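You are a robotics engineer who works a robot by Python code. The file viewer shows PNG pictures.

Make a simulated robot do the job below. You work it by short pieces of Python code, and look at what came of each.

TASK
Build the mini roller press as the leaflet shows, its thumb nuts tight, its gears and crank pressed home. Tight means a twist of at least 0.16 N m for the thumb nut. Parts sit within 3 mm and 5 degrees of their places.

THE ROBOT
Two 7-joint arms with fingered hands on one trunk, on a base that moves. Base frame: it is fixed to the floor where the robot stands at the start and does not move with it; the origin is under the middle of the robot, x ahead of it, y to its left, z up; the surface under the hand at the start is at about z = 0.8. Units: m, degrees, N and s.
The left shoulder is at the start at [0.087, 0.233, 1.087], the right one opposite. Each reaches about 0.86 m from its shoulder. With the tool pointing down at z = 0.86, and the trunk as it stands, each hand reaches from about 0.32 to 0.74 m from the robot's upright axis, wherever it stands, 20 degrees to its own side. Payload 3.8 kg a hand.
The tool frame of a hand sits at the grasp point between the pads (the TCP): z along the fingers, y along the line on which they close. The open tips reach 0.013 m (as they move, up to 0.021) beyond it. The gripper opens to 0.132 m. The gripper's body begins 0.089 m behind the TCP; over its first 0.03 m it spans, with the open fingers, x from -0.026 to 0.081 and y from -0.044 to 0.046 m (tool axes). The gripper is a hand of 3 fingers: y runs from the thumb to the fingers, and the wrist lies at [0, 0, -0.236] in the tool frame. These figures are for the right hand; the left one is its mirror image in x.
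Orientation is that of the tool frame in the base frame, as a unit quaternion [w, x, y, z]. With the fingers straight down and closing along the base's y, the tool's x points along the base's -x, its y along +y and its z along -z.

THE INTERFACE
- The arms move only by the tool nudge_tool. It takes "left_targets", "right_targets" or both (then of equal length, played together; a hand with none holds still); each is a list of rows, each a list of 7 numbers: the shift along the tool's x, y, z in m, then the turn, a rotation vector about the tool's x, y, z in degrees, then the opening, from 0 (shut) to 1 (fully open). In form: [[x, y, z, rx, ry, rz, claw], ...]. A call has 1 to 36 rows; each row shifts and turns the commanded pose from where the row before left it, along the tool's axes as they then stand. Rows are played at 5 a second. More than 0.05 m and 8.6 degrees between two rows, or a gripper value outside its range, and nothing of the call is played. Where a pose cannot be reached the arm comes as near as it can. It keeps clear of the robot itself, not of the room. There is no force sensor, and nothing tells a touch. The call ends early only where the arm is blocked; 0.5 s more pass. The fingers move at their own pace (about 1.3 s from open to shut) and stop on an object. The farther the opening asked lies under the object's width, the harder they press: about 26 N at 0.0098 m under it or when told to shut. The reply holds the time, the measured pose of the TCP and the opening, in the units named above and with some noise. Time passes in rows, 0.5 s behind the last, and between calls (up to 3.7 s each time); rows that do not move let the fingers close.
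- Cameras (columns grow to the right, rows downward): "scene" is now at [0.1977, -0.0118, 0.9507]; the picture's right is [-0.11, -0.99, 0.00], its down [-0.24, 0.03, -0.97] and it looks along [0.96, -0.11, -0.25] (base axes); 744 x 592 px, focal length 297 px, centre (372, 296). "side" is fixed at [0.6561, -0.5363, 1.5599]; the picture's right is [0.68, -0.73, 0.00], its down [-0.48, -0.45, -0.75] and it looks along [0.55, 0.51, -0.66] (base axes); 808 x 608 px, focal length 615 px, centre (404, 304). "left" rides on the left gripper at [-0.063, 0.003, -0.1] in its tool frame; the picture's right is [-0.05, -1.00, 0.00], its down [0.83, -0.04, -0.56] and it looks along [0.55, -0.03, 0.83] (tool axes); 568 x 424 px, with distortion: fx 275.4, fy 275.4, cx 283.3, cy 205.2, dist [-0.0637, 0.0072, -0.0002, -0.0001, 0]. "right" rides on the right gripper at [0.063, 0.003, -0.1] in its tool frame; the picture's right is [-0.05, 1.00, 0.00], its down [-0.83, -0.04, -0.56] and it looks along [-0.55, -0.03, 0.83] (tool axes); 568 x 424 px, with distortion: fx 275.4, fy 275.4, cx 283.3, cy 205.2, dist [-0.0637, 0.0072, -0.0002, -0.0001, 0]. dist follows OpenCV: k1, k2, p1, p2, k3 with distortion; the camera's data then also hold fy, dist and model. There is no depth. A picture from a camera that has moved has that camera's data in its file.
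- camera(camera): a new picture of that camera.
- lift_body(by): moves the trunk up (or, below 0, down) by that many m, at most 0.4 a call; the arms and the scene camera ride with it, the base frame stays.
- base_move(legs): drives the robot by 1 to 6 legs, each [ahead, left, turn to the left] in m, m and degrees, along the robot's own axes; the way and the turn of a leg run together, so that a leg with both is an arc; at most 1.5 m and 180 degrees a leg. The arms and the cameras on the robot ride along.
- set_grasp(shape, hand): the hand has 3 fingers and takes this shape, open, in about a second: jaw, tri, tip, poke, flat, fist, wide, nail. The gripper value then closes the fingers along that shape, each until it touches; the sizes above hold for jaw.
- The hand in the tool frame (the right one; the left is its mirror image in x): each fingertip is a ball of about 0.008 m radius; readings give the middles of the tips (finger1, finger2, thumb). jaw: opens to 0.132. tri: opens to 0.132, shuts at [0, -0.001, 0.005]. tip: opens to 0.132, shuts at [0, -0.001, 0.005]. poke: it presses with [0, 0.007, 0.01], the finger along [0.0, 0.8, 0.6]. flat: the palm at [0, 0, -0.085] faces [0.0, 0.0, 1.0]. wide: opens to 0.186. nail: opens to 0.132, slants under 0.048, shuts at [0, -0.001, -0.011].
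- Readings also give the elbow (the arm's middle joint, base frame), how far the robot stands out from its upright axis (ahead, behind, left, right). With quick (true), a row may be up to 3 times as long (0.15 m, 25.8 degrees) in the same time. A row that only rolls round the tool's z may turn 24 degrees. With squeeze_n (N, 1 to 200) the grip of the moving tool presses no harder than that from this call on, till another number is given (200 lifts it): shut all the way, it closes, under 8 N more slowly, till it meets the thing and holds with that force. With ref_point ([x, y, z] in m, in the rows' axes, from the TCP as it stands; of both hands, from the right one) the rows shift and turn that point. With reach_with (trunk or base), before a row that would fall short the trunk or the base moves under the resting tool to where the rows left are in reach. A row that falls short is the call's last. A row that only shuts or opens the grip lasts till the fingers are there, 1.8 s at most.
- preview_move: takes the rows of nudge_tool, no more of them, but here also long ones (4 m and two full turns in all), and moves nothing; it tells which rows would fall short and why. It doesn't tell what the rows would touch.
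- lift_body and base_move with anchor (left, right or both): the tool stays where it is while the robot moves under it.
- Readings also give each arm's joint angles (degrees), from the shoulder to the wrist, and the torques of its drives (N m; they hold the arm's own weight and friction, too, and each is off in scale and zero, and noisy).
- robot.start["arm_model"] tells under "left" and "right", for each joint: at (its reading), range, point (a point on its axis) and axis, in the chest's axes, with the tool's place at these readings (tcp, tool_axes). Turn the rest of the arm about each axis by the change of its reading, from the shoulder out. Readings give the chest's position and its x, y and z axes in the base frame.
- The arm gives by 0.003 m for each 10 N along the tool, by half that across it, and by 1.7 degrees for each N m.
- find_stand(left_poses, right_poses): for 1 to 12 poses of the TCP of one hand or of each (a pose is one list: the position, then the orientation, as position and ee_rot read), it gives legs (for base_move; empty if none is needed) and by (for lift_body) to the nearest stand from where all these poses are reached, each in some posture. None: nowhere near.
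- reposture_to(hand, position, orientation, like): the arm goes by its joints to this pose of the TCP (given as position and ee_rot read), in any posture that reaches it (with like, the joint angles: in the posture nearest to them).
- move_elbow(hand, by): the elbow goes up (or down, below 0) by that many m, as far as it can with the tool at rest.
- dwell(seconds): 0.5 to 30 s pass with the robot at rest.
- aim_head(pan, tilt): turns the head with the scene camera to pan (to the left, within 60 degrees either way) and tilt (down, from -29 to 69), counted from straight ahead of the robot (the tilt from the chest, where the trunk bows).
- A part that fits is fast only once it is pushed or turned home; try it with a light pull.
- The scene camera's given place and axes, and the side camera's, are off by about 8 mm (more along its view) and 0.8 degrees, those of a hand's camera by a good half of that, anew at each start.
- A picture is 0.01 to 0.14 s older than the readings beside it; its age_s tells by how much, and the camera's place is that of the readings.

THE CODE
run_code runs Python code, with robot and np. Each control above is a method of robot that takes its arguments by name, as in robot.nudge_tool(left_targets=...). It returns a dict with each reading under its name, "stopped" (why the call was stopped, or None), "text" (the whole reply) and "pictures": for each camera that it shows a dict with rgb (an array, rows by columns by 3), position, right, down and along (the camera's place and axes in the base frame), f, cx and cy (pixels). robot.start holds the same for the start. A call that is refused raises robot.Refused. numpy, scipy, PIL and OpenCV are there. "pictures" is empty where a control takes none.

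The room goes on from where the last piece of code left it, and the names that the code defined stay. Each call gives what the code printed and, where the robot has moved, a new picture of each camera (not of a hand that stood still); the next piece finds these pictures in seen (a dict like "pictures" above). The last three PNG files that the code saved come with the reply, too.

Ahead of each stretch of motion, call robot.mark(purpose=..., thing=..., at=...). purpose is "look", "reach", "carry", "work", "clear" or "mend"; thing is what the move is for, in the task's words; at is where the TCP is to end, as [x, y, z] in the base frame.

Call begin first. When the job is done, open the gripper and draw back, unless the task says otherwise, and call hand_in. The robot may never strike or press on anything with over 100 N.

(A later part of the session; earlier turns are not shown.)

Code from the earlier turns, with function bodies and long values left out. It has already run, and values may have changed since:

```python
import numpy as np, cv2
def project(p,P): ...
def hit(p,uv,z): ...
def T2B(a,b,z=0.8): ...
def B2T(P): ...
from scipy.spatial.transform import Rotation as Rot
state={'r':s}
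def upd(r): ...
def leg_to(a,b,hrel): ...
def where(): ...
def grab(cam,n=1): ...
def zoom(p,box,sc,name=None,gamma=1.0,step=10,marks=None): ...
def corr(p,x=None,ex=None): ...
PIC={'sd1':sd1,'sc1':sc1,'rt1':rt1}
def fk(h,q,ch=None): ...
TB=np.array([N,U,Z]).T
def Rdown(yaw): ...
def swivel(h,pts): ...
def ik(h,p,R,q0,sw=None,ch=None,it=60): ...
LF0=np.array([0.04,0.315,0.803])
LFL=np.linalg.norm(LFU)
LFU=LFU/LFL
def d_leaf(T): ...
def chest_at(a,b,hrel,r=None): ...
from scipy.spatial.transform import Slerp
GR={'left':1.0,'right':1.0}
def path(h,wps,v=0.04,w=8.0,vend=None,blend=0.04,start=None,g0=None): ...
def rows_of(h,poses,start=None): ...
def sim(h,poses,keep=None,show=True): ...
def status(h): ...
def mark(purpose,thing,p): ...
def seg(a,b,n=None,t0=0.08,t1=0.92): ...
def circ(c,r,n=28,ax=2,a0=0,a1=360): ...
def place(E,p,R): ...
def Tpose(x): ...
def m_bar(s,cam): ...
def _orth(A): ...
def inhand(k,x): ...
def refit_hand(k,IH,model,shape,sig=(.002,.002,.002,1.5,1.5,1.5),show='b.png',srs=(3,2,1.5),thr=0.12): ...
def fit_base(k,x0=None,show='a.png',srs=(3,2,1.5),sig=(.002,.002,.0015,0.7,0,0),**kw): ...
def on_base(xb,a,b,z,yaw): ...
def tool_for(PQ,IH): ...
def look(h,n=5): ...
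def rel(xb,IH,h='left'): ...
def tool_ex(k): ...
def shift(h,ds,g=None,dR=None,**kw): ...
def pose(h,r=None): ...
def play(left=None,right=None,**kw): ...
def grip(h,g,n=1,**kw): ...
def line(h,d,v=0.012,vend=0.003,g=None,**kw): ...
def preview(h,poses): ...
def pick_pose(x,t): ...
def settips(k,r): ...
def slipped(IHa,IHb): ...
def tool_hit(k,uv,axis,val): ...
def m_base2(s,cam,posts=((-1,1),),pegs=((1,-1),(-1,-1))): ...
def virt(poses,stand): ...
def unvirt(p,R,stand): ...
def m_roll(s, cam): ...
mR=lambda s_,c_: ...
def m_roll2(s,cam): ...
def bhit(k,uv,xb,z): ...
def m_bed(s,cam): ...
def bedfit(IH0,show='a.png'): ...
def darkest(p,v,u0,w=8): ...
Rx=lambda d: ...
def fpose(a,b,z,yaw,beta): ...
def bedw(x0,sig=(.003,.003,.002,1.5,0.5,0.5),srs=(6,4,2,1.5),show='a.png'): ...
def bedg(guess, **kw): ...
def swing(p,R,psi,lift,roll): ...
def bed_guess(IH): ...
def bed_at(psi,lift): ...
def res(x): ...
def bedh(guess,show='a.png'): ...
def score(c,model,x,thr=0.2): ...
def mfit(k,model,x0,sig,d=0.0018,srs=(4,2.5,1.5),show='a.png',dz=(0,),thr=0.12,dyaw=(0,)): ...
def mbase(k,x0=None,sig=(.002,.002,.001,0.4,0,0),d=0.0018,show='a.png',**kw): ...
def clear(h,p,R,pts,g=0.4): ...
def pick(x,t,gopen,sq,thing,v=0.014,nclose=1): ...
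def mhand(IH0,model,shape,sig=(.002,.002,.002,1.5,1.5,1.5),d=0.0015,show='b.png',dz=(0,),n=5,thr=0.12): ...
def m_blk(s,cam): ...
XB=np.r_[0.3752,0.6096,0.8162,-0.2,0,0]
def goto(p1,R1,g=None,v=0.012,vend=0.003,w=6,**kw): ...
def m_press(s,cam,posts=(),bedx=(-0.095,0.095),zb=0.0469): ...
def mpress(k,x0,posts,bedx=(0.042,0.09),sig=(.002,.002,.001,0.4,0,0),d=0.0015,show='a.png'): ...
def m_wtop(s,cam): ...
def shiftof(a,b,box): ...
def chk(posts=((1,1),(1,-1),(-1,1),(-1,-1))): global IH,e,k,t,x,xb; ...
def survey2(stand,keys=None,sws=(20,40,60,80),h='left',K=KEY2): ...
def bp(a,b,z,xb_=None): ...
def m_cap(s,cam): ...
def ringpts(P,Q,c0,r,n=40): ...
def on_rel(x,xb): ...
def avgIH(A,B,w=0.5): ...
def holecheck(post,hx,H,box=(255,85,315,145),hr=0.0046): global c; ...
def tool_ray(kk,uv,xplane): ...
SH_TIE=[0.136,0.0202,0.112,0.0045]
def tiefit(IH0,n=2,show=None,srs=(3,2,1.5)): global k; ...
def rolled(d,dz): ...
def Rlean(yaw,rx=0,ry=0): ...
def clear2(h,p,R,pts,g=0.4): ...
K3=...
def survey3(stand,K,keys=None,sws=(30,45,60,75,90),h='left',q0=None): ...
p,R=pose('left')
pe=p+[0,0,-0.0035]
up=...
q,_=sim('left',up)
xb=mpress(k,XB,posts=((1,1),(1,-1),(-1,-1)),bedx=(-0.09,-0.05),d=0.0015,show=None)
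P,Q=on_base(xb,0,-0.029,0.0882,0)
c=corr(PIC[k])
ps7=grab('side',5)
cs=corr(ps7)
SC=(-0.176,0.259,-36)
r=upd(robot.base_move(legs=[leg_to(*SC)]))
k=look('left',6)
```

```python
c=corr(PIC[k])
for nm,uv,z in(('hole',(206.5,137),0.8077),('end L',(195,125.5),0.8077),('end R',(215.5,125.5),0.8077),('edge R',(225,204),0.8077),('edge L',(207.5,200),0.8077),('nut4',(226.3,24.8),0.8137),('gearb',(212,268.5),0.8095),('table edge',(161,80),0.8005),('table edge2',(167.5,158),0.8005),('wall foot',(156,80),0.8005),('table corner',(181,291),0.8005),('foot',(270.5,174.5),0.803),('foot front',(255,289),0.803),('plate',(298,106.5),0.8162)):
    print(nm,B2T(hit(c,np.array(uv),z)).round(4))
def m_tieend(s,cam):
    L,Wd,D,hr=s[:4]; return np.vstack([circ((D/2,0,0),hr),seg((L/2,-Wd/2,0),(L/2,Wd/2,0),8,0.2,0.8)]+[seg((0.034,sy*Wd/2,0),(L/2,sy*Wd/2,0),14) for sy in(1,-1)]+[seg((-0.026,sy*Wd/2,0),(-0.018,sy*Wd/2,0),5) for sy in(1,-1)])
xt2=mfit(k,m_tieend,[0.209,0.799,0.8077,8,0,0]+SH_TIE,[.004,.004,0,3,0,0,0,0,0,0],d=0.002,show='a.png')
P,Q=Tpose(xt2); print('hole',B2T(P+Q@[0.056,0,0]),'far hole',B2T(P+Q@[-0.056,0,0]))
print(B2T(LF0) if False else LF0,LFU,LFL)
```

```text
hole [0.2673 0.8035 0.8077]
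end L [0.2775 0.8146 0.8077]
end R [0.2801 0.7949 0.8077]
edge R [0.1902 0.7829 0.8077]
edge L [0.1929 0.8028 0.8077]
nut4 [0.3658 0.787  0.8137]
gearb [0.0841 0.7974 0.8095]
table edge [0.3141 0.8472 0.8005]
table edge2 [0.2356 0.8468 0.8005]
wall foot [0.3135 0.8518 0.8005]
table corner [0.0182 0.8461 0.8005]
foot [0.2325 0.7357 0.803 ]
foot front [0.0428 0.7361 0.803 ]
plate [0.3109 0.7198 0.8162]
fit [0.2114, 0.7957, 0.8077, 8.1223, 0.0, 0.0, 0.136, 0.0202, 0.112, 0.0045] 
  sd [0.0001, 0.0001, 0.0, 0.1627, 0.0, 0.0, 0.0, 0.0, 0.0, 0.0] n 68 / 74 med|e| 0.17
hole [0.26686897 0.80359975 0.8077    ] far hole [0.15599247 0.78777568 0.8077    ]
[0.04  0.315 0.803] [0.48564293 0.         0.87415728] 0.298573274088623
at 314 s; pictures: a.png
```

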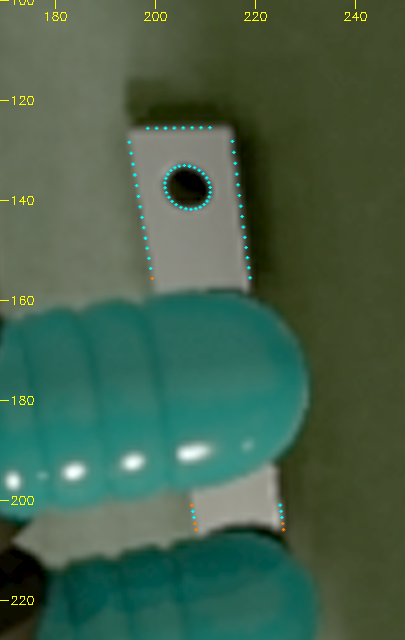

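```python
def dragsim(c,yaw,off,pts,c2=0.037**2):
    c=np.array(c,float); th=np.radians(yaw); out=[]
    for A,B in zip(pts,pts[1:]):
        for i in range(100):
            v=(np.array(B)-A)/100; r_=off*np.array([np.cos(th),np.sin(th)]); rp=np.array([-r_[1],r_[0]])
            f=np.linalg.solve(np.eye(2)+np.outer(rp,rp)/c2,v); c+=f; th+=rp@f/c2
        out.append((c.round(4),round(np.degrees(th),1),(c-0.068*np.array([np.cos(th),np.sin(th)])).round(3)))
    return out
H0=np.array([0.2669,0.8036]); DP=[H0,H0+[0.030,-0.026],H0+[0.074,-0.040]]
print(dragsim([0.2114,0.7957],8.1,0.056,DP))
TIP=np.array([-0.012,0.050,0.005]); G_=0.636
def tip_pose(a,b,z,yaw): R=Rlean(yaw,6,8); return (T2B(a,b,z)-R@TIP,R,G_)
hov=tip_pose(*H0,0.842,0); dn=tip_pose(*H0,0.8123,0)
L1=path('left',[hov],v=0.025,vend=0.005); L2=path('left',[dn],v=0.01,start=hov[:2],g0=G_); L3=path('left',[tip_pose(*DP[1],0.8123,-14),tip_pose(*DP[2],0.8123,-32)],v=0.012,start=dn[:2],g0=G_)
def sim2(L,q=None,h='left',ch=None,show=True):
    q=np.array(state['r'][h+'_joint angles']) if q is None else q; worst={}; mx=0
    for i,(p,R,g) in enumerate(L):
        q1,e,pts=ik(h,p,R,q,None,ch); mx=max(mx,np.abs(q1-q).max()); q=q1
        for k_,vv in clear2(h,p,R,pts,g).items():
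            if k_ not in worst or vv[0]<worst[k_][0]: worst[k_]=(float(vv[0]),vv[1],i)
        if e>0.002: worst['short']=(round(e,3),i)
    if show: print(len(L),'rows q',q.round(0),'sw %.0f'%swivel(h,pts),'maxdq %.0f'%mx,worst)
    return q
q=sim2(L1); q=sim2(L2,q); q=sim2(L3,q)
for p_,R_,g_ in [hov]+L3[::2]+[L3[-1]]:
    print('thumb',B2T(p_+R_@[0,-0.051,0.004]).round(3),'thumb knuckle',B2T(p_+R_@[0,-0.072,-0.04]).round(3),'finger knuckle',B2T(p_+R_@[-0.02,0.072,-0.04]).round(3),B2T(p_+R_@[0.02,0.072,-0.04]).round(3))
L4=path('left',[(T2B(0.28,0.775,0.82),Rdown(-15),0.23),(T2B(0.28,0.775,0.797),Rdown(-15),0.23)],v=0.02,start=L3[-1][:2],g0=G_); q=sim2(L4,q)
preview('left',L1+L2+L3+L4)
```

```text
[(array([0.2416, 0.7872]), np.float64(-9.8), array([0.175, 0.799])), (array([0.2863, 0.7764]), np.float64(-13.3), array([0.22 , 0.792]))]
7 rows q [  66.  128. -122.   95.  -44.   47. -106.] sw 61 maxdq 5 {'leaf': (0.059, 'fore', 6), 'back': (0.199, 'cam', 0), 'far': (0.035, 'fore', 6)}
5 rows q [  67.  123. -128.   93.  -40.   42. -109.] sw 66 maxdq 2 {'leaf': (0.045, 'fore', 4), 'back': (0.232, 'cam', 0), 'far': (0.035, 'fore', 0)}
7 rows q [  69.  118. -122.   91.  -52.   48. -124.] sw 60 maxdq 4 {'leaf': (0.047, 'fore', 0), 'back': (0.188, 'cam', 6), 'far': (0.041, 'fore', 0)}
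thumb [0.257 0.703 0.855] thumb knuckle [0.263 0.687 0.901] finger knuckle [0.281 0.83  0.883] [0.241 0.83  0.888]
thumb [0.258 0.699 0.825] thumb knuckle [0.263 0.682 0.871] finger knuckle [0.288 0.824 0.853] [0.249 0.826 0.859]
thumb [0.263 0.685 0.825] thumb knuckle [0.266 0.668 0.871] finger knuckle [0.316 0.803 0.853] [0.278 0.812 0.859]
thumb [0.273 0.683 0.825] thumb knuckle [0.272 0.666 0.871] finger knuckle [0.349 0.787 0.853] [0.314 0.804 0.859]
thumb [0.279 0.684 0.825] thumb knuckle [0.276 0.667 0.871] finger knuckle [0.367 0.779 0.853] [0.333 0.8   0.859]
thumb [0.279 0.684 0.825] thumb knuckle [0.276 0.667 0.871] finger knuckle [0.367 0.779 0.853] [0.333 0.8   0.859]
6 rows q [  69.  120. -134.   93.  -43.   28. -122.] sw 70 maxdq 5 {'leaf': (0.03, 'fore', 5), 'back': (0.194, 'cam', 0), 'far': (0.031, 'palm', 3)}
preview: every row is in reach
at 314 s; pictures: scene, side
```

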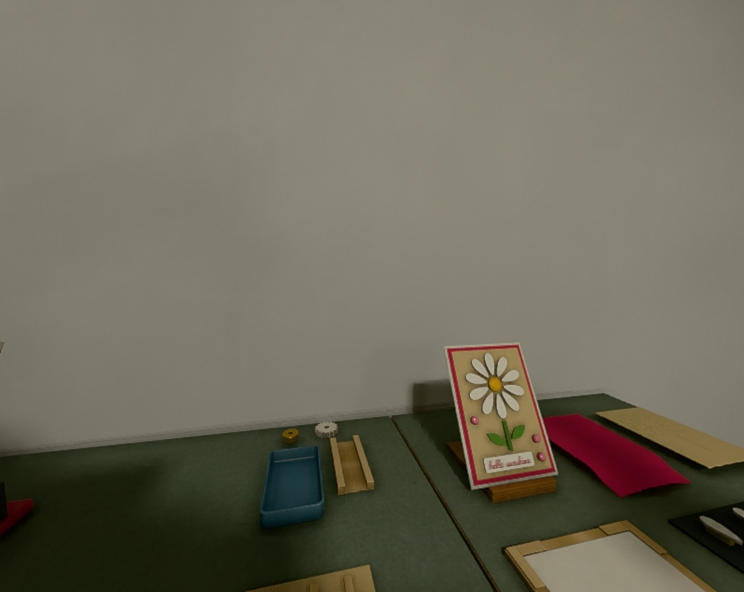

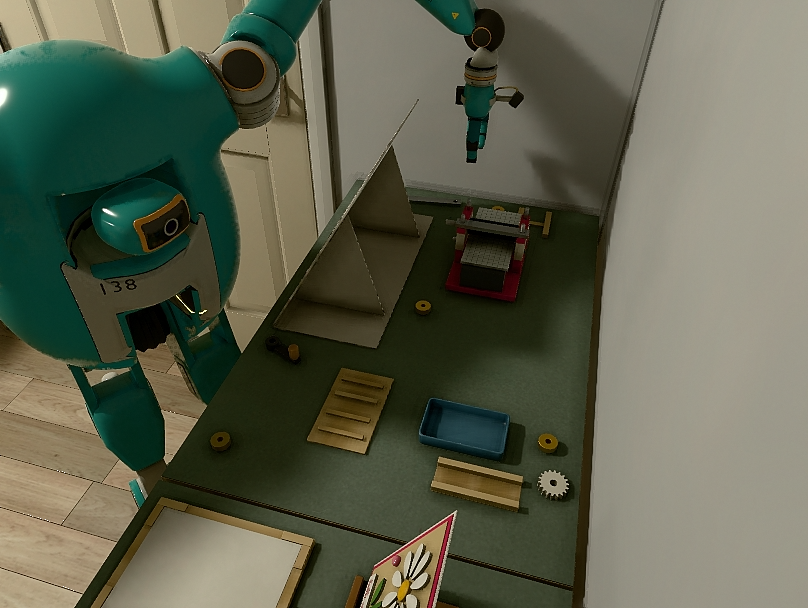

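```python
DP=[H0,H0+[0.028,-0.028],H0+[0.066,-0.046]]; print(dragsim([0.2114,0.7957],8.1,0.056,DP))
hov=tip_pose(*H0,0.838,0)
L1=path('left',[hov],v=0.025,vend=0.005); sim2(L1)
mark('reach','second steel tie bar',dn[0]); play(left=L1)
k=look('left',5); zoom(PIC[k],(60,40,360,330),3.4,'b.png',0.6,step=20)
c=corr(PIC[k]); P,Q=Tpose(xt2); print(project(c,np.array([P+Q@[0.056,0,0],P+Q@[-0.056,0,0]])))
```

```text
[(array([0.2398, 0.7863]), np.float64(-11.1), array([0.173, 0.799])), (array([0.2792, 0.7738]), np.float64(-16.9), array([0.214, 0.794]))]
7 rows q [  66.  127. -123.   95.  -44.   46. -106.] sw 62 maxdq 5 {'leaf': (0.057, 'fore', 6), 'back': (0.199, 'cam', 0), 'far': (0.035, 'fore', 6)}
["left joints allow a turn about the tool's z of: [70.0, -300.0]"]
left t=315.6 TCP [0.2544 0.7541 0.8496] yaw 0.8 tilt 10.1 w 0.0819 q [64.3, 127.2, -122.1, 94.6, -42.5, 46.0, -107.0] sw 63 {'leaf': (0.05, 'fore'), 'back': (0.231, 'cam'), 'far': (0.02, 'fing')}
   tips [[-0.0118, 0.0499, 0.0049], [0.0122, 0.0502, 0.0046], [0.0004, -0.0511, 0.0046]] tq [-0.93, 7.97, 3.29, -2.98, -0.05, 0.02, 0.05]
   err mm [-2.  -0.3 -0.2] deg [-0.05  0.21  0.01]
[[178.56277796 123.41791832]
 [223.80540664 254.61283594]]
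at 316 s; pictures: scene, left, side, b.png
```

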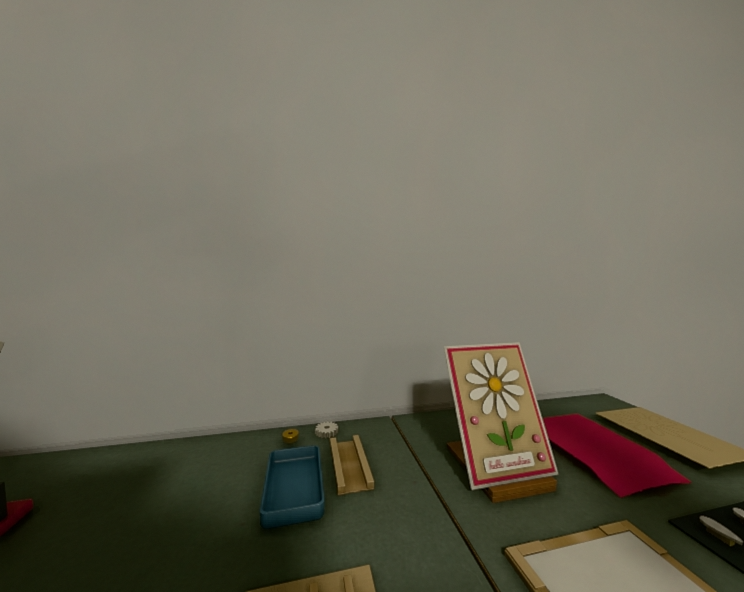

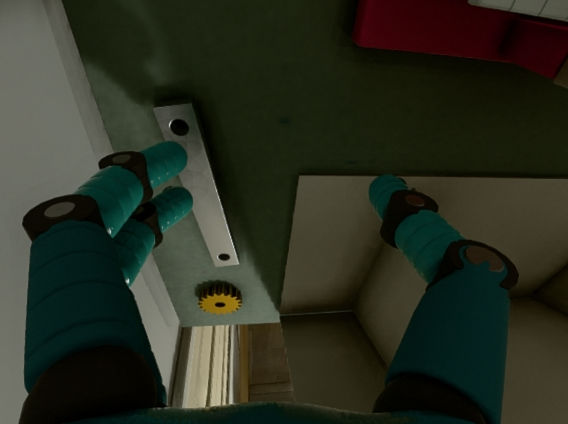

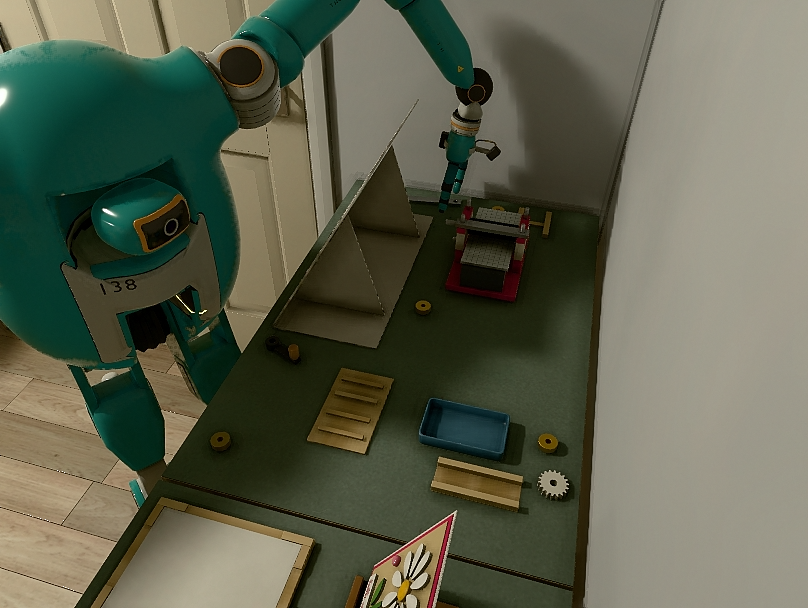

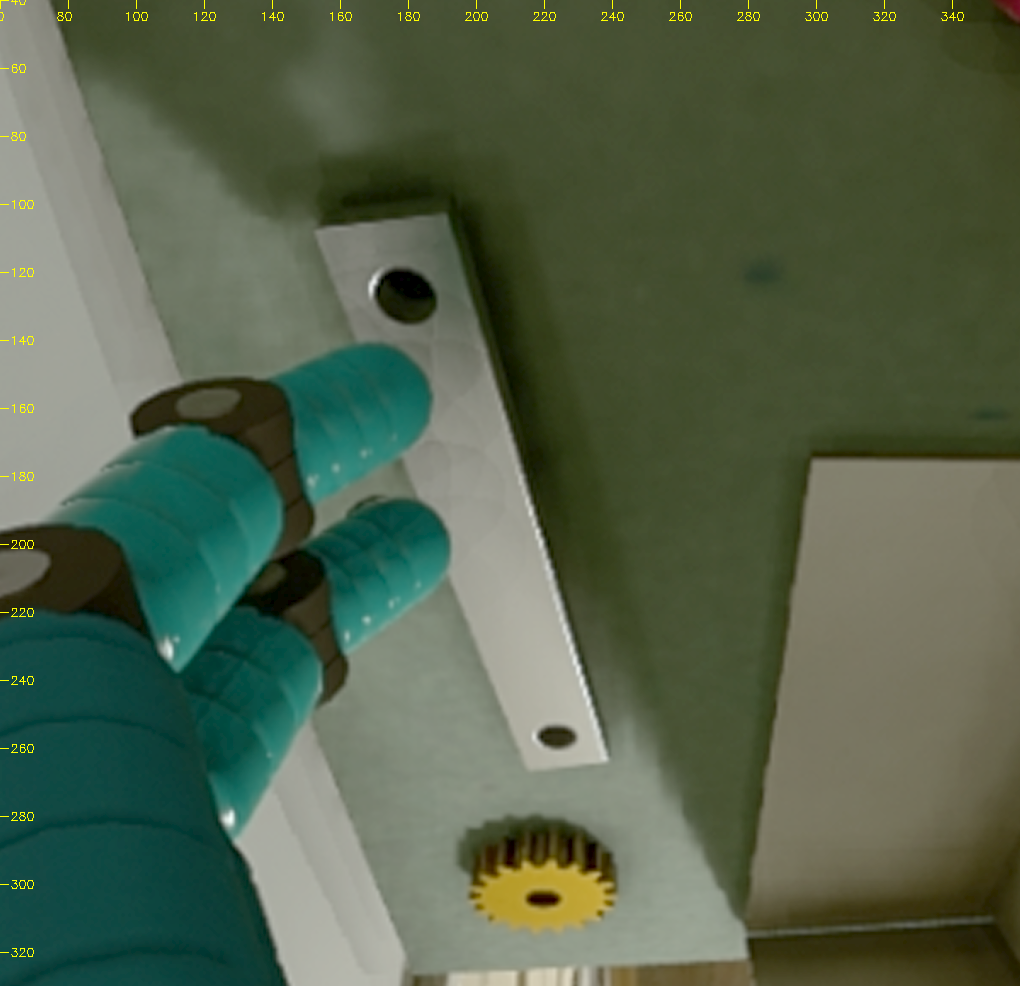

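```python
KGB=k
xt2=mfit(k,m_bar,np.r_[xt2[:6],SH_TIE],[.003,.003,0.002,2,0,0,0,0,0,0],d=0.002,show=None)
P,Q=Tpose(xt2); Hh=B2T(P+Q@[0.056,0,0]); print(Hh)
TIP=np.array([-0.012,0.0498,0.005])
dn=tip_pose(Hh[0],Hh[1],Hh[2]+0.0066-0.0022,0)
play(left=path('left',[dn],v=0.010,vend=0.002))
k=look('left',4); zoom(PIC[k],(60,60,300,300),4.2,'b.png',0.6,step=20)
x=mfit(k,m_bar,np.r_[xt2[:6],SH_TIE],[.003,.003,0.002,2,0,0,0,0,0,0],d=0.002,show=None); P,Q=Tpose(x); p,R=pose('left')
print('tip rel hole mm',((p+R@np.array(state['r']['left_fingertips'][0])-(P+Q@[0.056,0,0]))@TB*1000).round(1))
```

```text
fit [0.2096, 0.7956, 0.8082, 8.0877, 0.0, 0.0, 0.136, 0.0202, 0.112, 0.0045] 
  sd [0.0001, 0.0, 0.0002, 0.0428, 0.0, 0.0, 0.0, 0.0, 0.0, 0.0] n 132 / 144 med|e| 0.18
[0.2650207  0.80352192 0.8082133 ]
["left joints allow a turn about the tool's z of: [70.0, -300.0]"]
left t=317.1 TCP [0.2533 0.7549 0.8258] yaw 0.9 tilt 9.0 w 0.0809 q [64.6, 123.7, -126.2, 93.9, -40.0, 40.8, -108.5] sw 67 {'leaf': (0.035, 'fore'), 'back': (0.234, 'cam'), 'far': (0.02, 'fing')}
   tips [[-0.012, 0.0482, 0.0051], [0.0122, 0.0502, 0.0046], [0.0004, -0.0511, 0.0046]] tq [-0.61, 5.55, 1.92, -1.65, 0.11, -0.34, -0.06]
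   err mm [-1.3  0.4  1.4] deg [-0.82 -0.67 -0.22]
fit [0.2096, 0.7949, 0.8076, 8.2836, 0.0, 0.0, 0.136, 0.0202, 0.112, 0.0045] 
  sd [0.0001, 0.0, 0.0001, 0.0461, 0.0, 0.0, 0.0, 0.0, 0.0, 0.0] n 100 / 144 med|e| 0.16
tip rel hole mm [-0.2 -0.6  8.4]
at 317 s; pictures: scene, left, side, b.png
```

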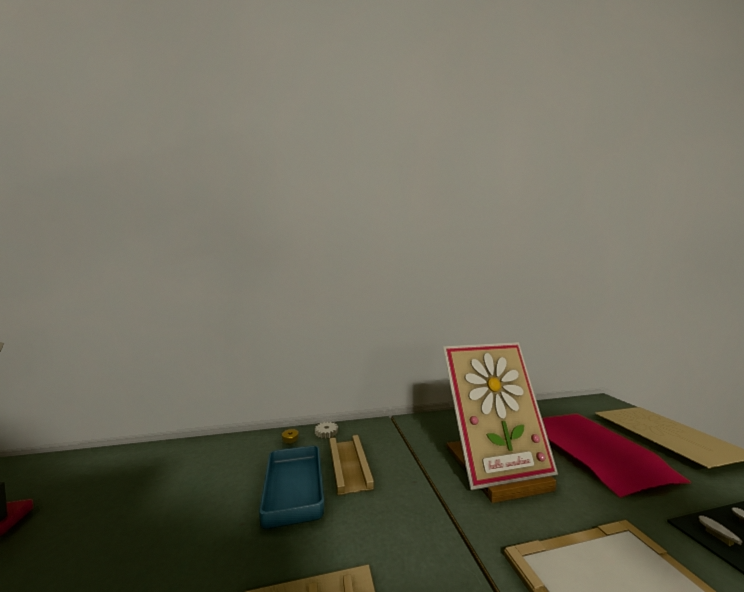

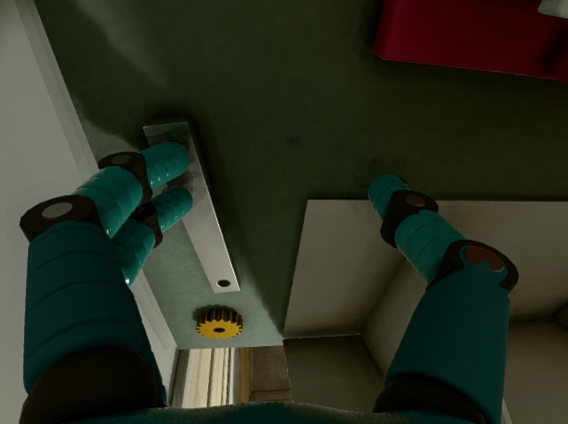

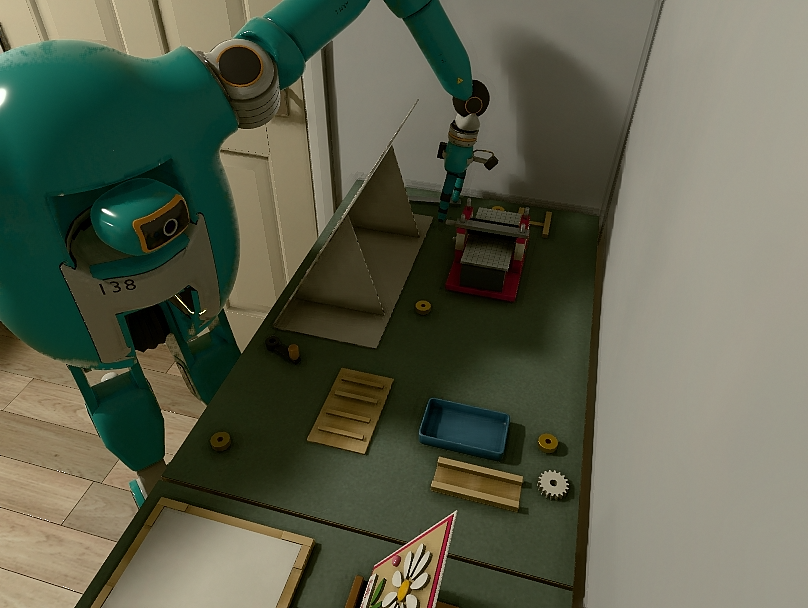

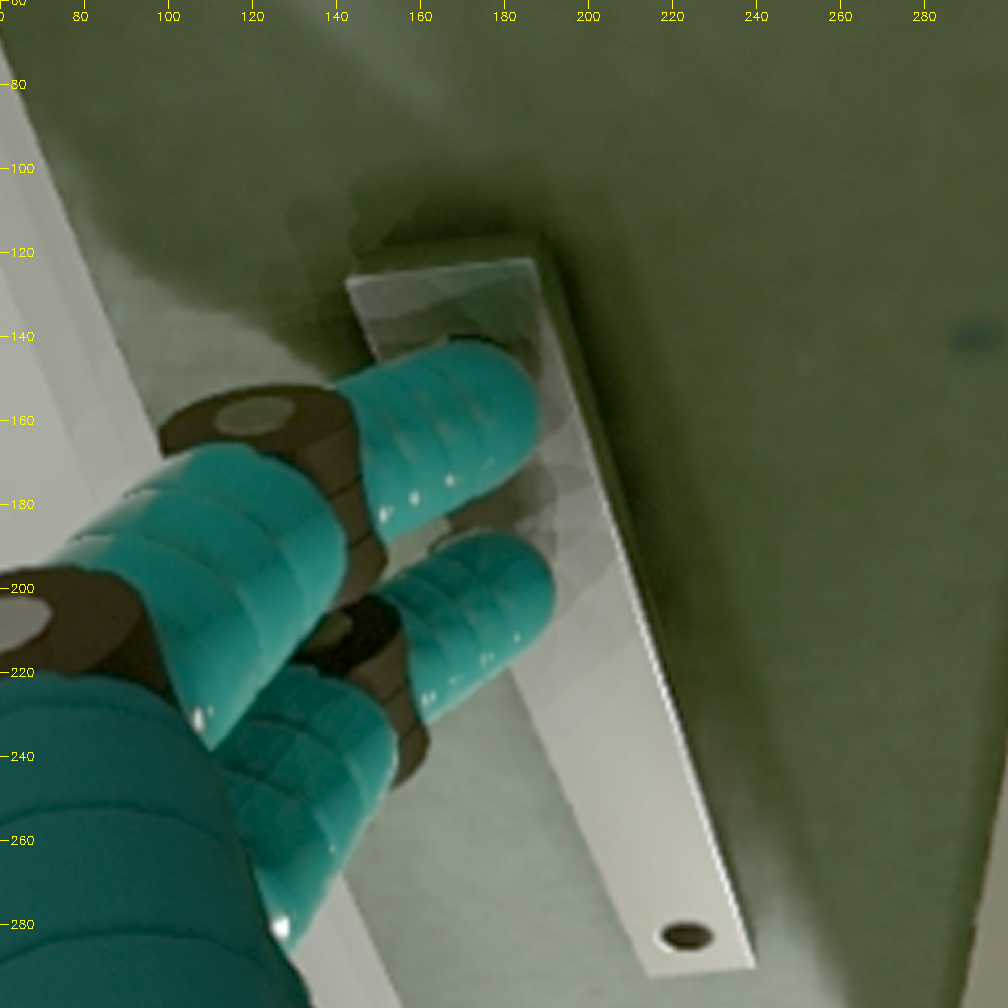

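```python
def rel_tip(dab,dz,yaw0,yaw1):
    pass
# continue from the commanded pose of the last move
def rows_from(start,L,h='left'): return rows_of(h,L,start=start[:2])
def run_rows(rows,h='left',**kw):
    r=upd(robot.nudge_tool(**{h+'_targets':rows},**kw)); GR[h]=rows[-1][6]; print('stopped',r.get('stopped')); status(h); return r
zc=Hh[2]+0.0066-0.0022-0.0007
d1=tip_pose(Hh[0]+0.029,Hh[1]-0.028,zc,-14); d2=tip_pose(Hh[0]+0.068,Hh[1]-0.046,zc,-32)
La=path('left',[d1],v=0.010,vend=0.006,start=dn[:2],g0=G_)
mark('work','second steel tie bar',d2[0]); run_rows(rows_from(dn,La))
k=look('left',4); zoom(PIC[k],(60,60,400,330),3.4,'b.png',0.6,step=20)
x=mfit(k,m_bar,np.r_[0.238,0.787,xt2[2],-10,0,0,SH_TIE],[.005,.005,0.001,5,0,0,0,0,0,0],d=0.003,dyaw=(-4,0,4,8),show='a.png'); P,Q=Tpose(x); p,R=pose('left')
print('tip rel hole mm',((p+R@np.array(state['r']['left_fingertips'][0])-(P+Q@[0.056,0,0]))@TB*1000).round(1))
```

```text
stopped None
left t=318.6 TCP [0.2696 0.7329 0.8269] yaw -12.6 tilt 8.9 w 0.0875 q [63.8, 122.2, -120.7, 96.3, -49.2, 42.1, -110.0] sw 63 {'leaf': (0.045, 'fore'), 'back': (0.217, 'cam'), 'far': (0.042, 'fing')}
   tips [[-0.0118, 0.0539, 0.0055], [0.0122, 0.0502, 0.0046], [0.0004, -0.0511, 0.0046]] tq [1.52, 4.96, 4.01, -0.4, 0.66, -0.38, -0.24]
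fit [0.2319, 0.7851, 0.8038, -2.4995, 0.0, 0.0, 0.136, 0.0202, 0.112, 0.0045] 
  sd [0.0002, 0.0001, 0.0003, 0.1024, 0.0, 0.0, 0.0, 0.0, 0.0, 0.0] n 69 / 144 med|e| 0.57
tip rel hole mm [ 5.6 -0.8 10.5]
at 319 s; pictures: scene, left, side, b.png, a.png
```

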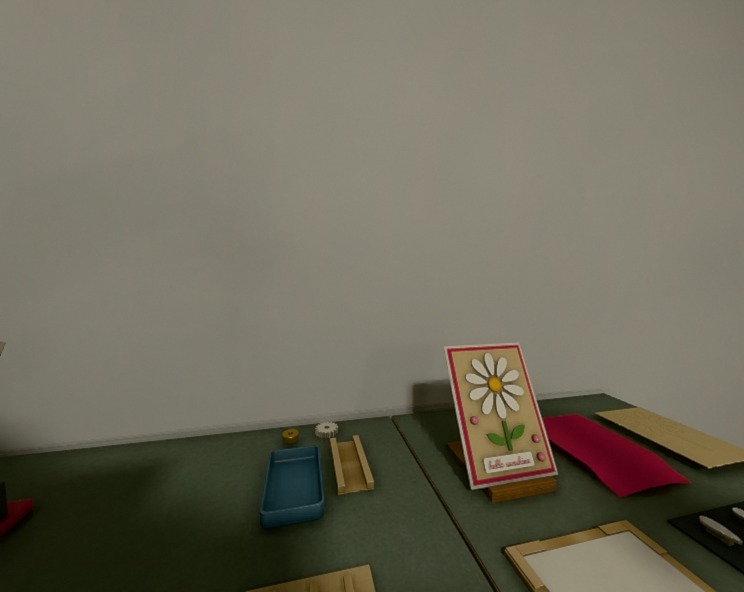

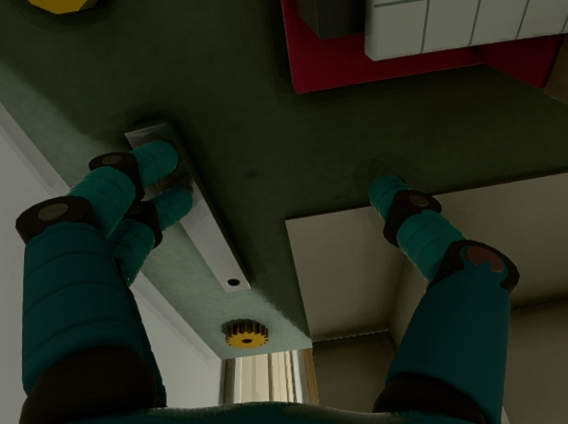

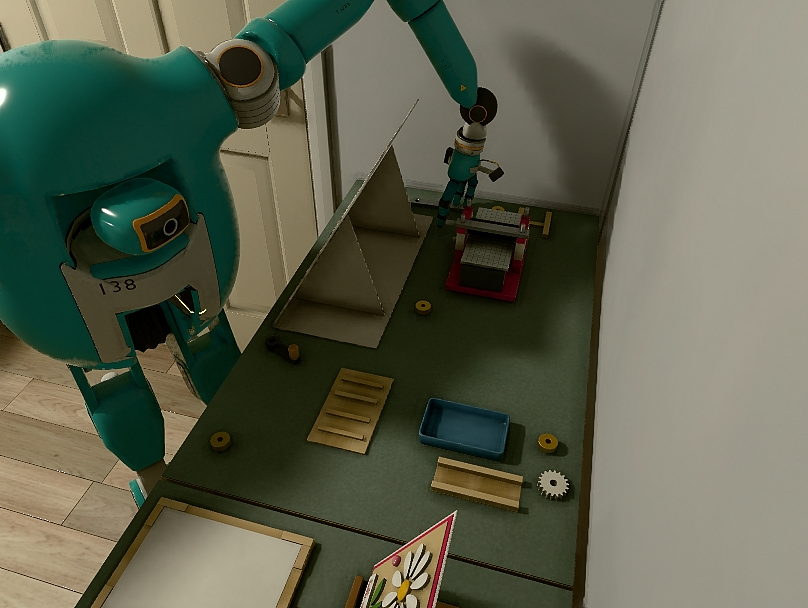

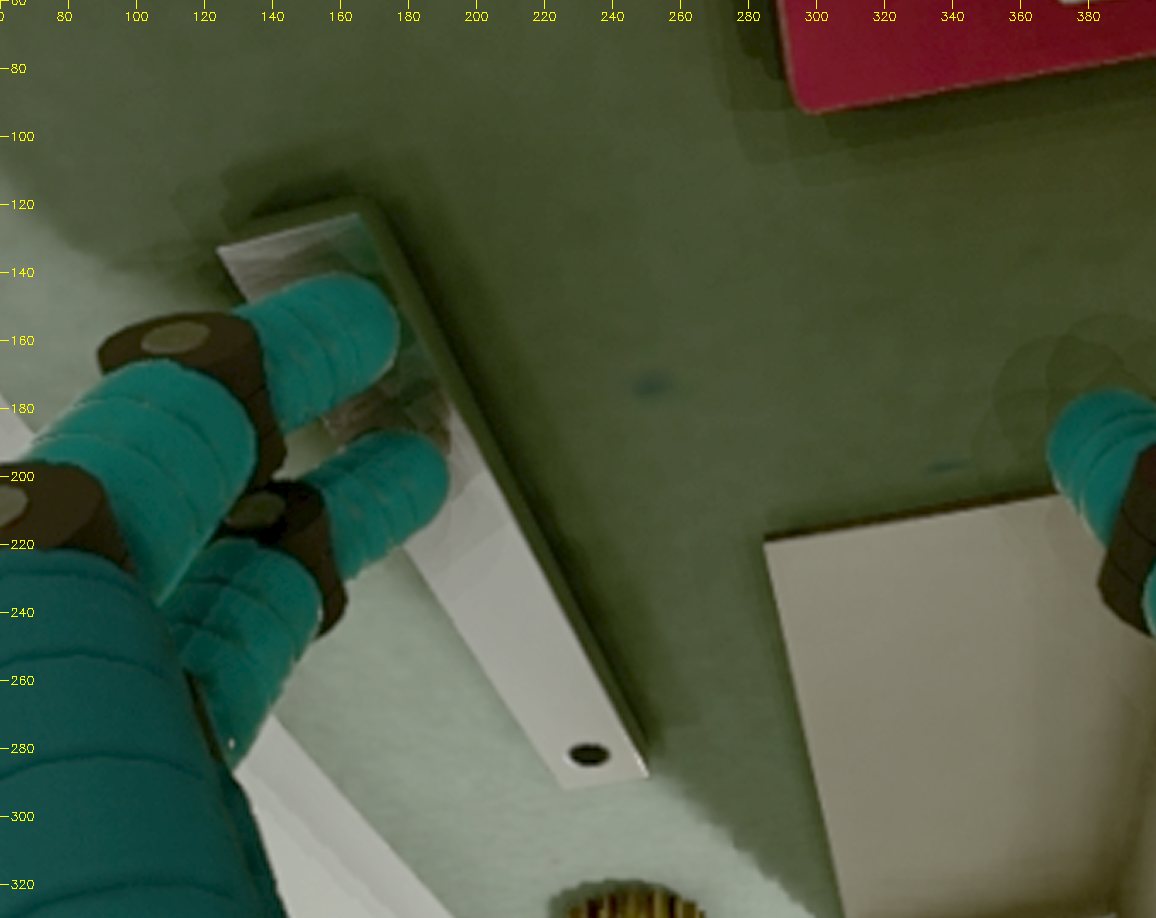

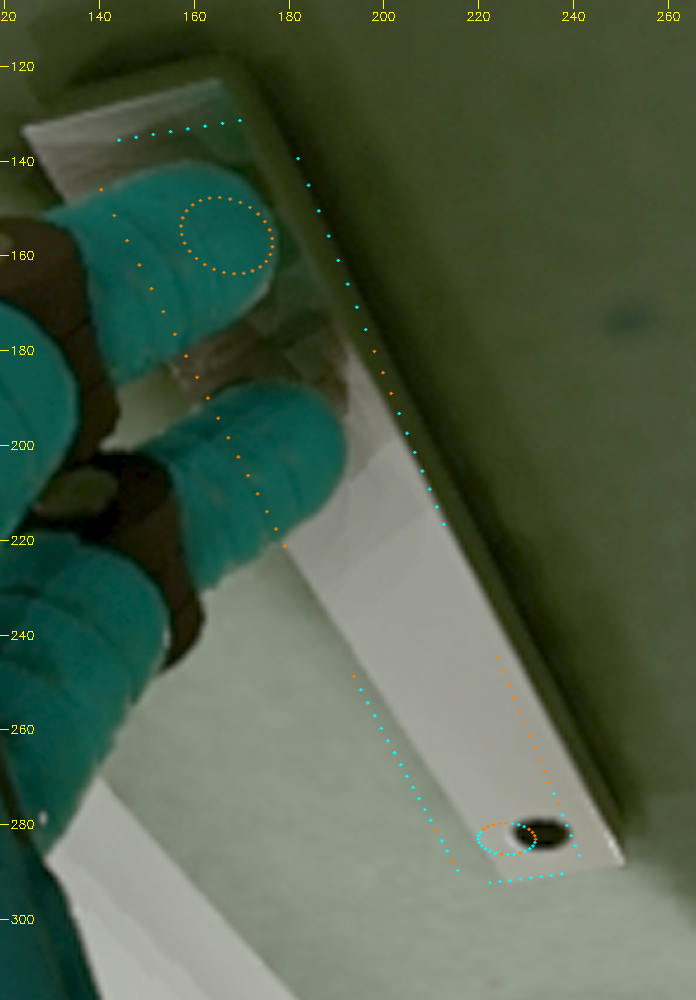

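```python
c=corr(PIC[k])
def barguess(c,uvA,uvB,uvC,z=0.8077):
    A,B,C=[B2T(hit(c,np.array(u),z)) for u in(uvA,uvB,uvC)]; E=(A+B)/2; d=E-C; y=np.degrees(np.arctan2(d[1],d[0])); m=C+d/np.linalg.norm(d)*0.056; return np.r_[m[:2],z,y,0,0]
g_=barguess(c,(124,133),(165.5,122.5),(233,282)); print(g_)
x=mfit(k,m_bar,np.r_[g_,SH_TIE],[.003,.003,0.001,2,0,0,0,0,0,0],d=0.001,show=None)
d2=tip_pose(Hh[0]+0.072,Hh[1]-0.046,zc,-30)
Lb=path('left',[d2],v=0.010,vend=0.004,start=d1[:2],g0=G_)
Lb+=[(d2[0]+[0,0,0.006],d2[1],G_),(d2[0]+[0,0,0.016],d2[1],G_)]
sim2(Lb); run_rows(rows_from(d1,Lb))
k=look('left',4); zoom(PIC[k],(0,0,568,424),2.4,'b.png',0.6,step=20)
```

```text
[0.23758763 0.78199668 0.8077     1.87396858 0.         0.        ]
fit [0.237, 0.7823, 0.8072, 2.1751, 0.0, 0.0, 0.136, 0.0202, 0.112, 0.0045] 
  sd [0.0001, 0.0001, 0.0001, 0.0705, 0.0, 0.0, 0.0, 0.0, 0.0, 0.0] n 99 / 144 med|e| 0.18
7 rows q [  67.  120. -117.   93.  -54.   50. -120.] sw 57 maxdq 4 {'leaf': (0.059, 'fore', 0), 'back': (0.19, 'cam', 4), 'far': (0.07, 'palm', 0)}
stopped None
left t=320.5 TCP [0.3026 0.7197 0.8383] yaw -29.0 tilt 9.5 w 0.0838 q [65.5, 120.3, -115.9, 93.4, -53.3, 48.6, -120.4] sw 58 {'leaf': (0.071, 'fore'), 'back': (0.189, 'cam'), 'far': (0.064, 'fing')}
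   tips [[-0.0123, 0.0501, 0.0051], [0.0122, 0.0502, 0.0046], [0.0004, -0.0511, 0.0046]] tq [1.63, 8.22, 3.86, -2.77, 0.01, 0.17, -0.05]
at 320 s; pictures: scene, left, side, b.png
```

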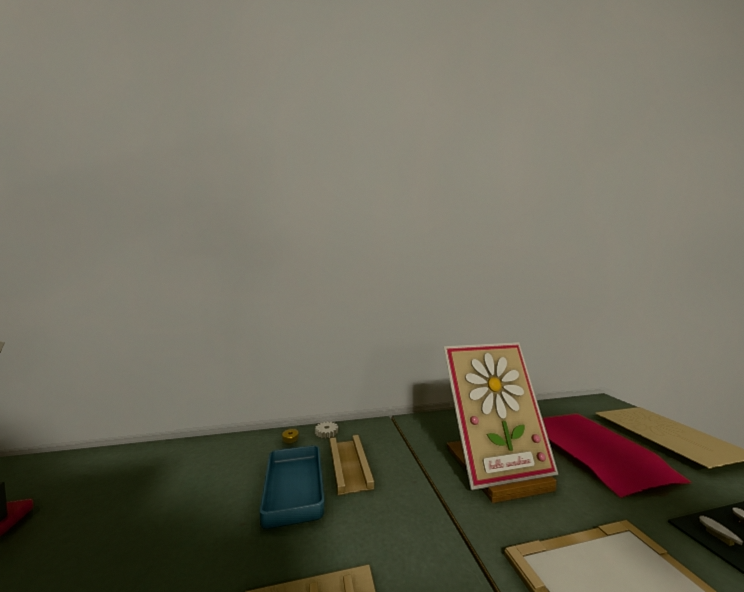

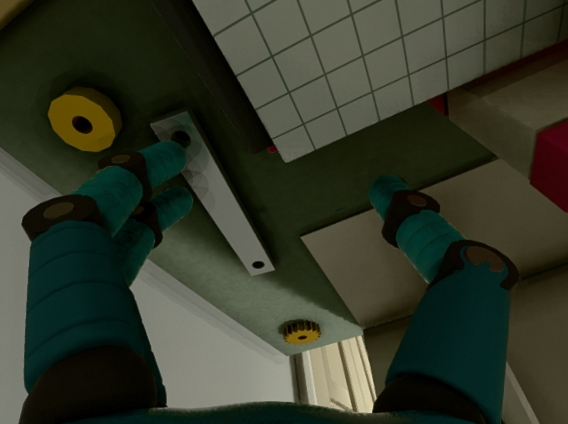

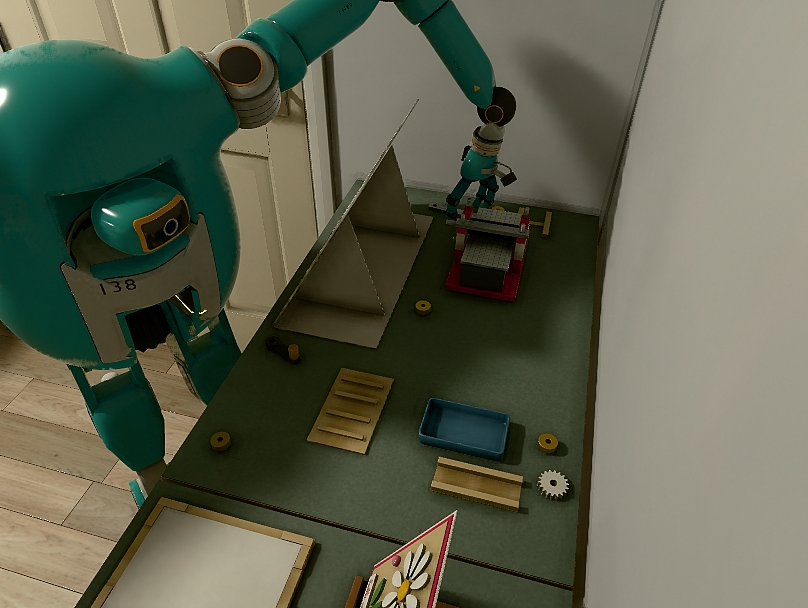

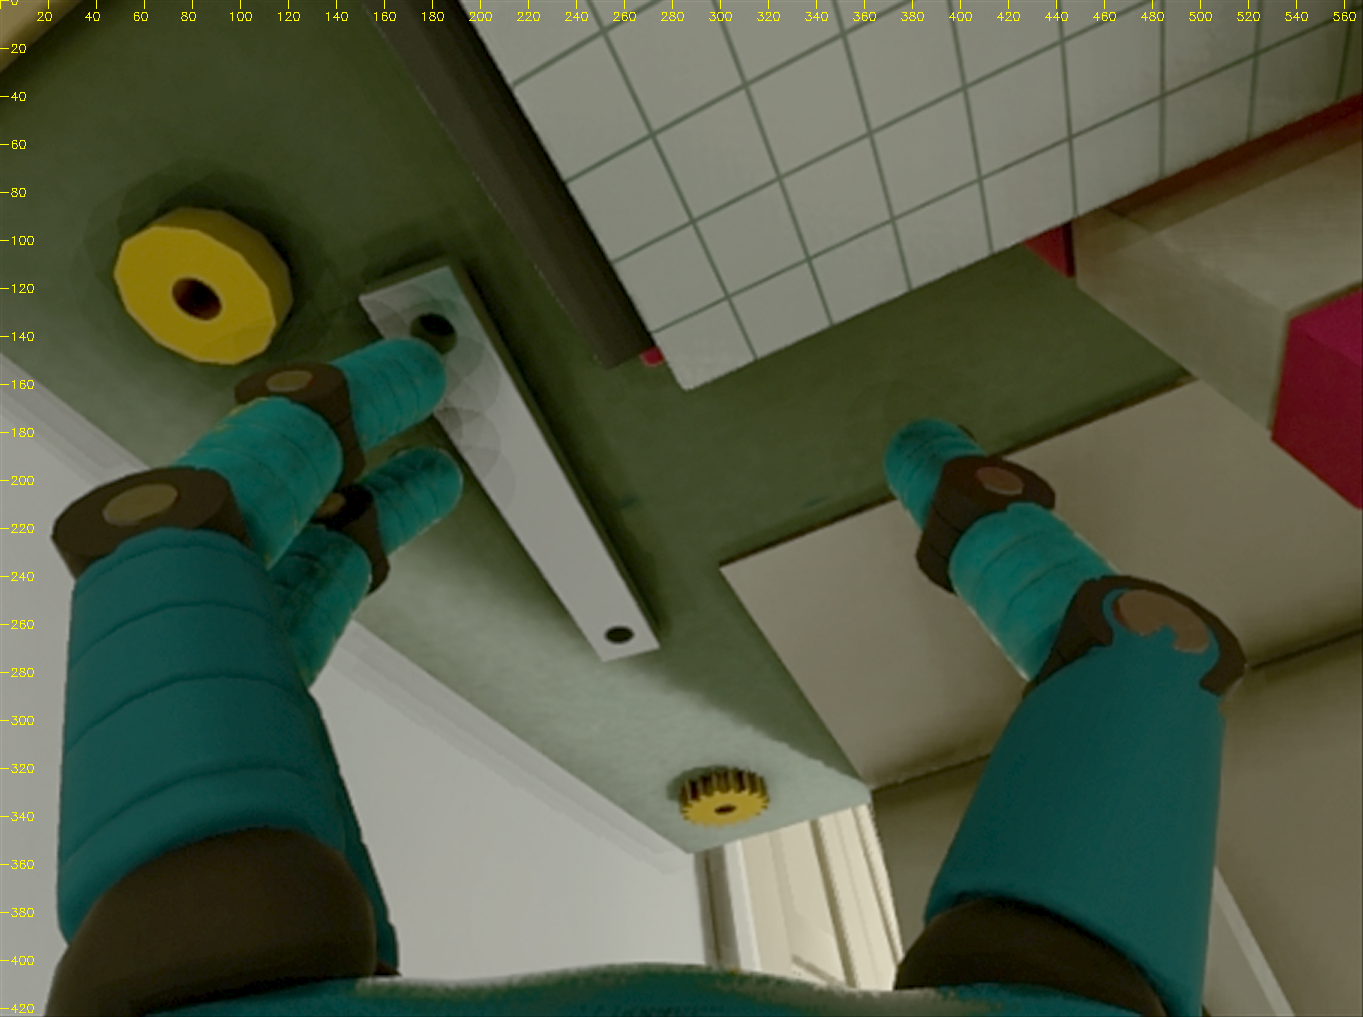

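```python
KN4=k; c=corr(PIC[k])
g_=barguess(c,(150,123),(186.5,111),(258,264.5))
xt2=mfit(k,m_bar,np.r_[g_,SH_TIE],[.003,.003,0.001,2,0,0,0,0,0,0],d=0.001,show='a.png')
def m_nut(s,cam):
    Rn,hr,H=s[:3]; E=[circ((0,0,0),hr,20)]; V=[np.array([Rn*np.cos(a),Rn*np.sin(a),0]) for a in np.radians(np.arange(13)*30+15)]
    for A,B in zip(V,V[1:]): E.append(seg(A,B,4,0.15,0.85))
    return np.vstack(E)
n4=B2T(hit(c,np.array([82,124.5]),0.8137))
xn=mfit(k,m_nut,[n4[0],n4[1],0.8137,0,0,0,0.0145,0.0042,0.013],[.002,.002,0,15,0,0,0.001,0.0005,0],d=0.0007,dyaw=(-10,0,10),show='b.png')
p1,R1=pick_pose(xt2,(0,0,0.007)); p2,_=pick_pose(xt2,(0,0,-0.0112)); p,R=pose('left')
Rm=Slerp([0,1],Rot.from_matrix([R,R1]))(0.45).as_matrix(); pm=p+(p1-p)*0.45; pm[2]=0.836
L=path('left',[(pm,Rm,0.3),(p1,R1,0.22)],v=0.014,w=6,vend=0.004); q=sim2(L); sim2(path('left',[(p2,R1,0.22)],start=L[-1][:2]),q)
for p_,R_,g_ in L: print(B2T(p_).round(3),round(g_,2))
```

```text
fit [0.2796, 0.7649, 0.8075, -8.9899, 0.0, 0.0, 0.136, 0.0202, 0.112, 0.0045] 
  sd [0.0001, 0.0001, 0.0001, 0.0429, 0.0, 0.0, 0.0, 0.0, 0.0, 0.0] n 128 / 144 med|e| 0.11
fit [0.3642, 0.7867, 0.8137, -5.6107, 0.0, 0.0, 0.0141, 0.0042, 0.013] 
  sd [0.0, 0.0, 0.0, 0.8331, 0.0, 0.0, 0.0, 0.0, 0.0] n 68 / 68 med|e| 0.06
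7 rows q [  63.  123. -125.   97.  -47.   30. -111.] sw 68 maxdq 4 {'leaf': (0.035, 'fore', 6), 'back': (0.193, 'cam', 0), 'far': (0.04, 'palm', 6)}
5 rows q [  64.  120. -129.   95.  -43.   27. -114.] sw 71 maxdq 1 {'leaf': (0.028, 'fore', 4), 'back': (0.223, 'cam', 0), 'far': (0.04, 'palm', 0)}
[0.302 0.724 0.839] 0.57
[0.298 0.731 0.837] 0.45
[0.293 0.739 0.835] 0.32
[0.289 0.748 0.829] 0.27
[0.285 0.756 0.822] 0.25
[0.282 0.761 0.818] 0.23
[0.28  0.765 0.814] 0.22
at 320 s; pictures: a.png, b.png
```

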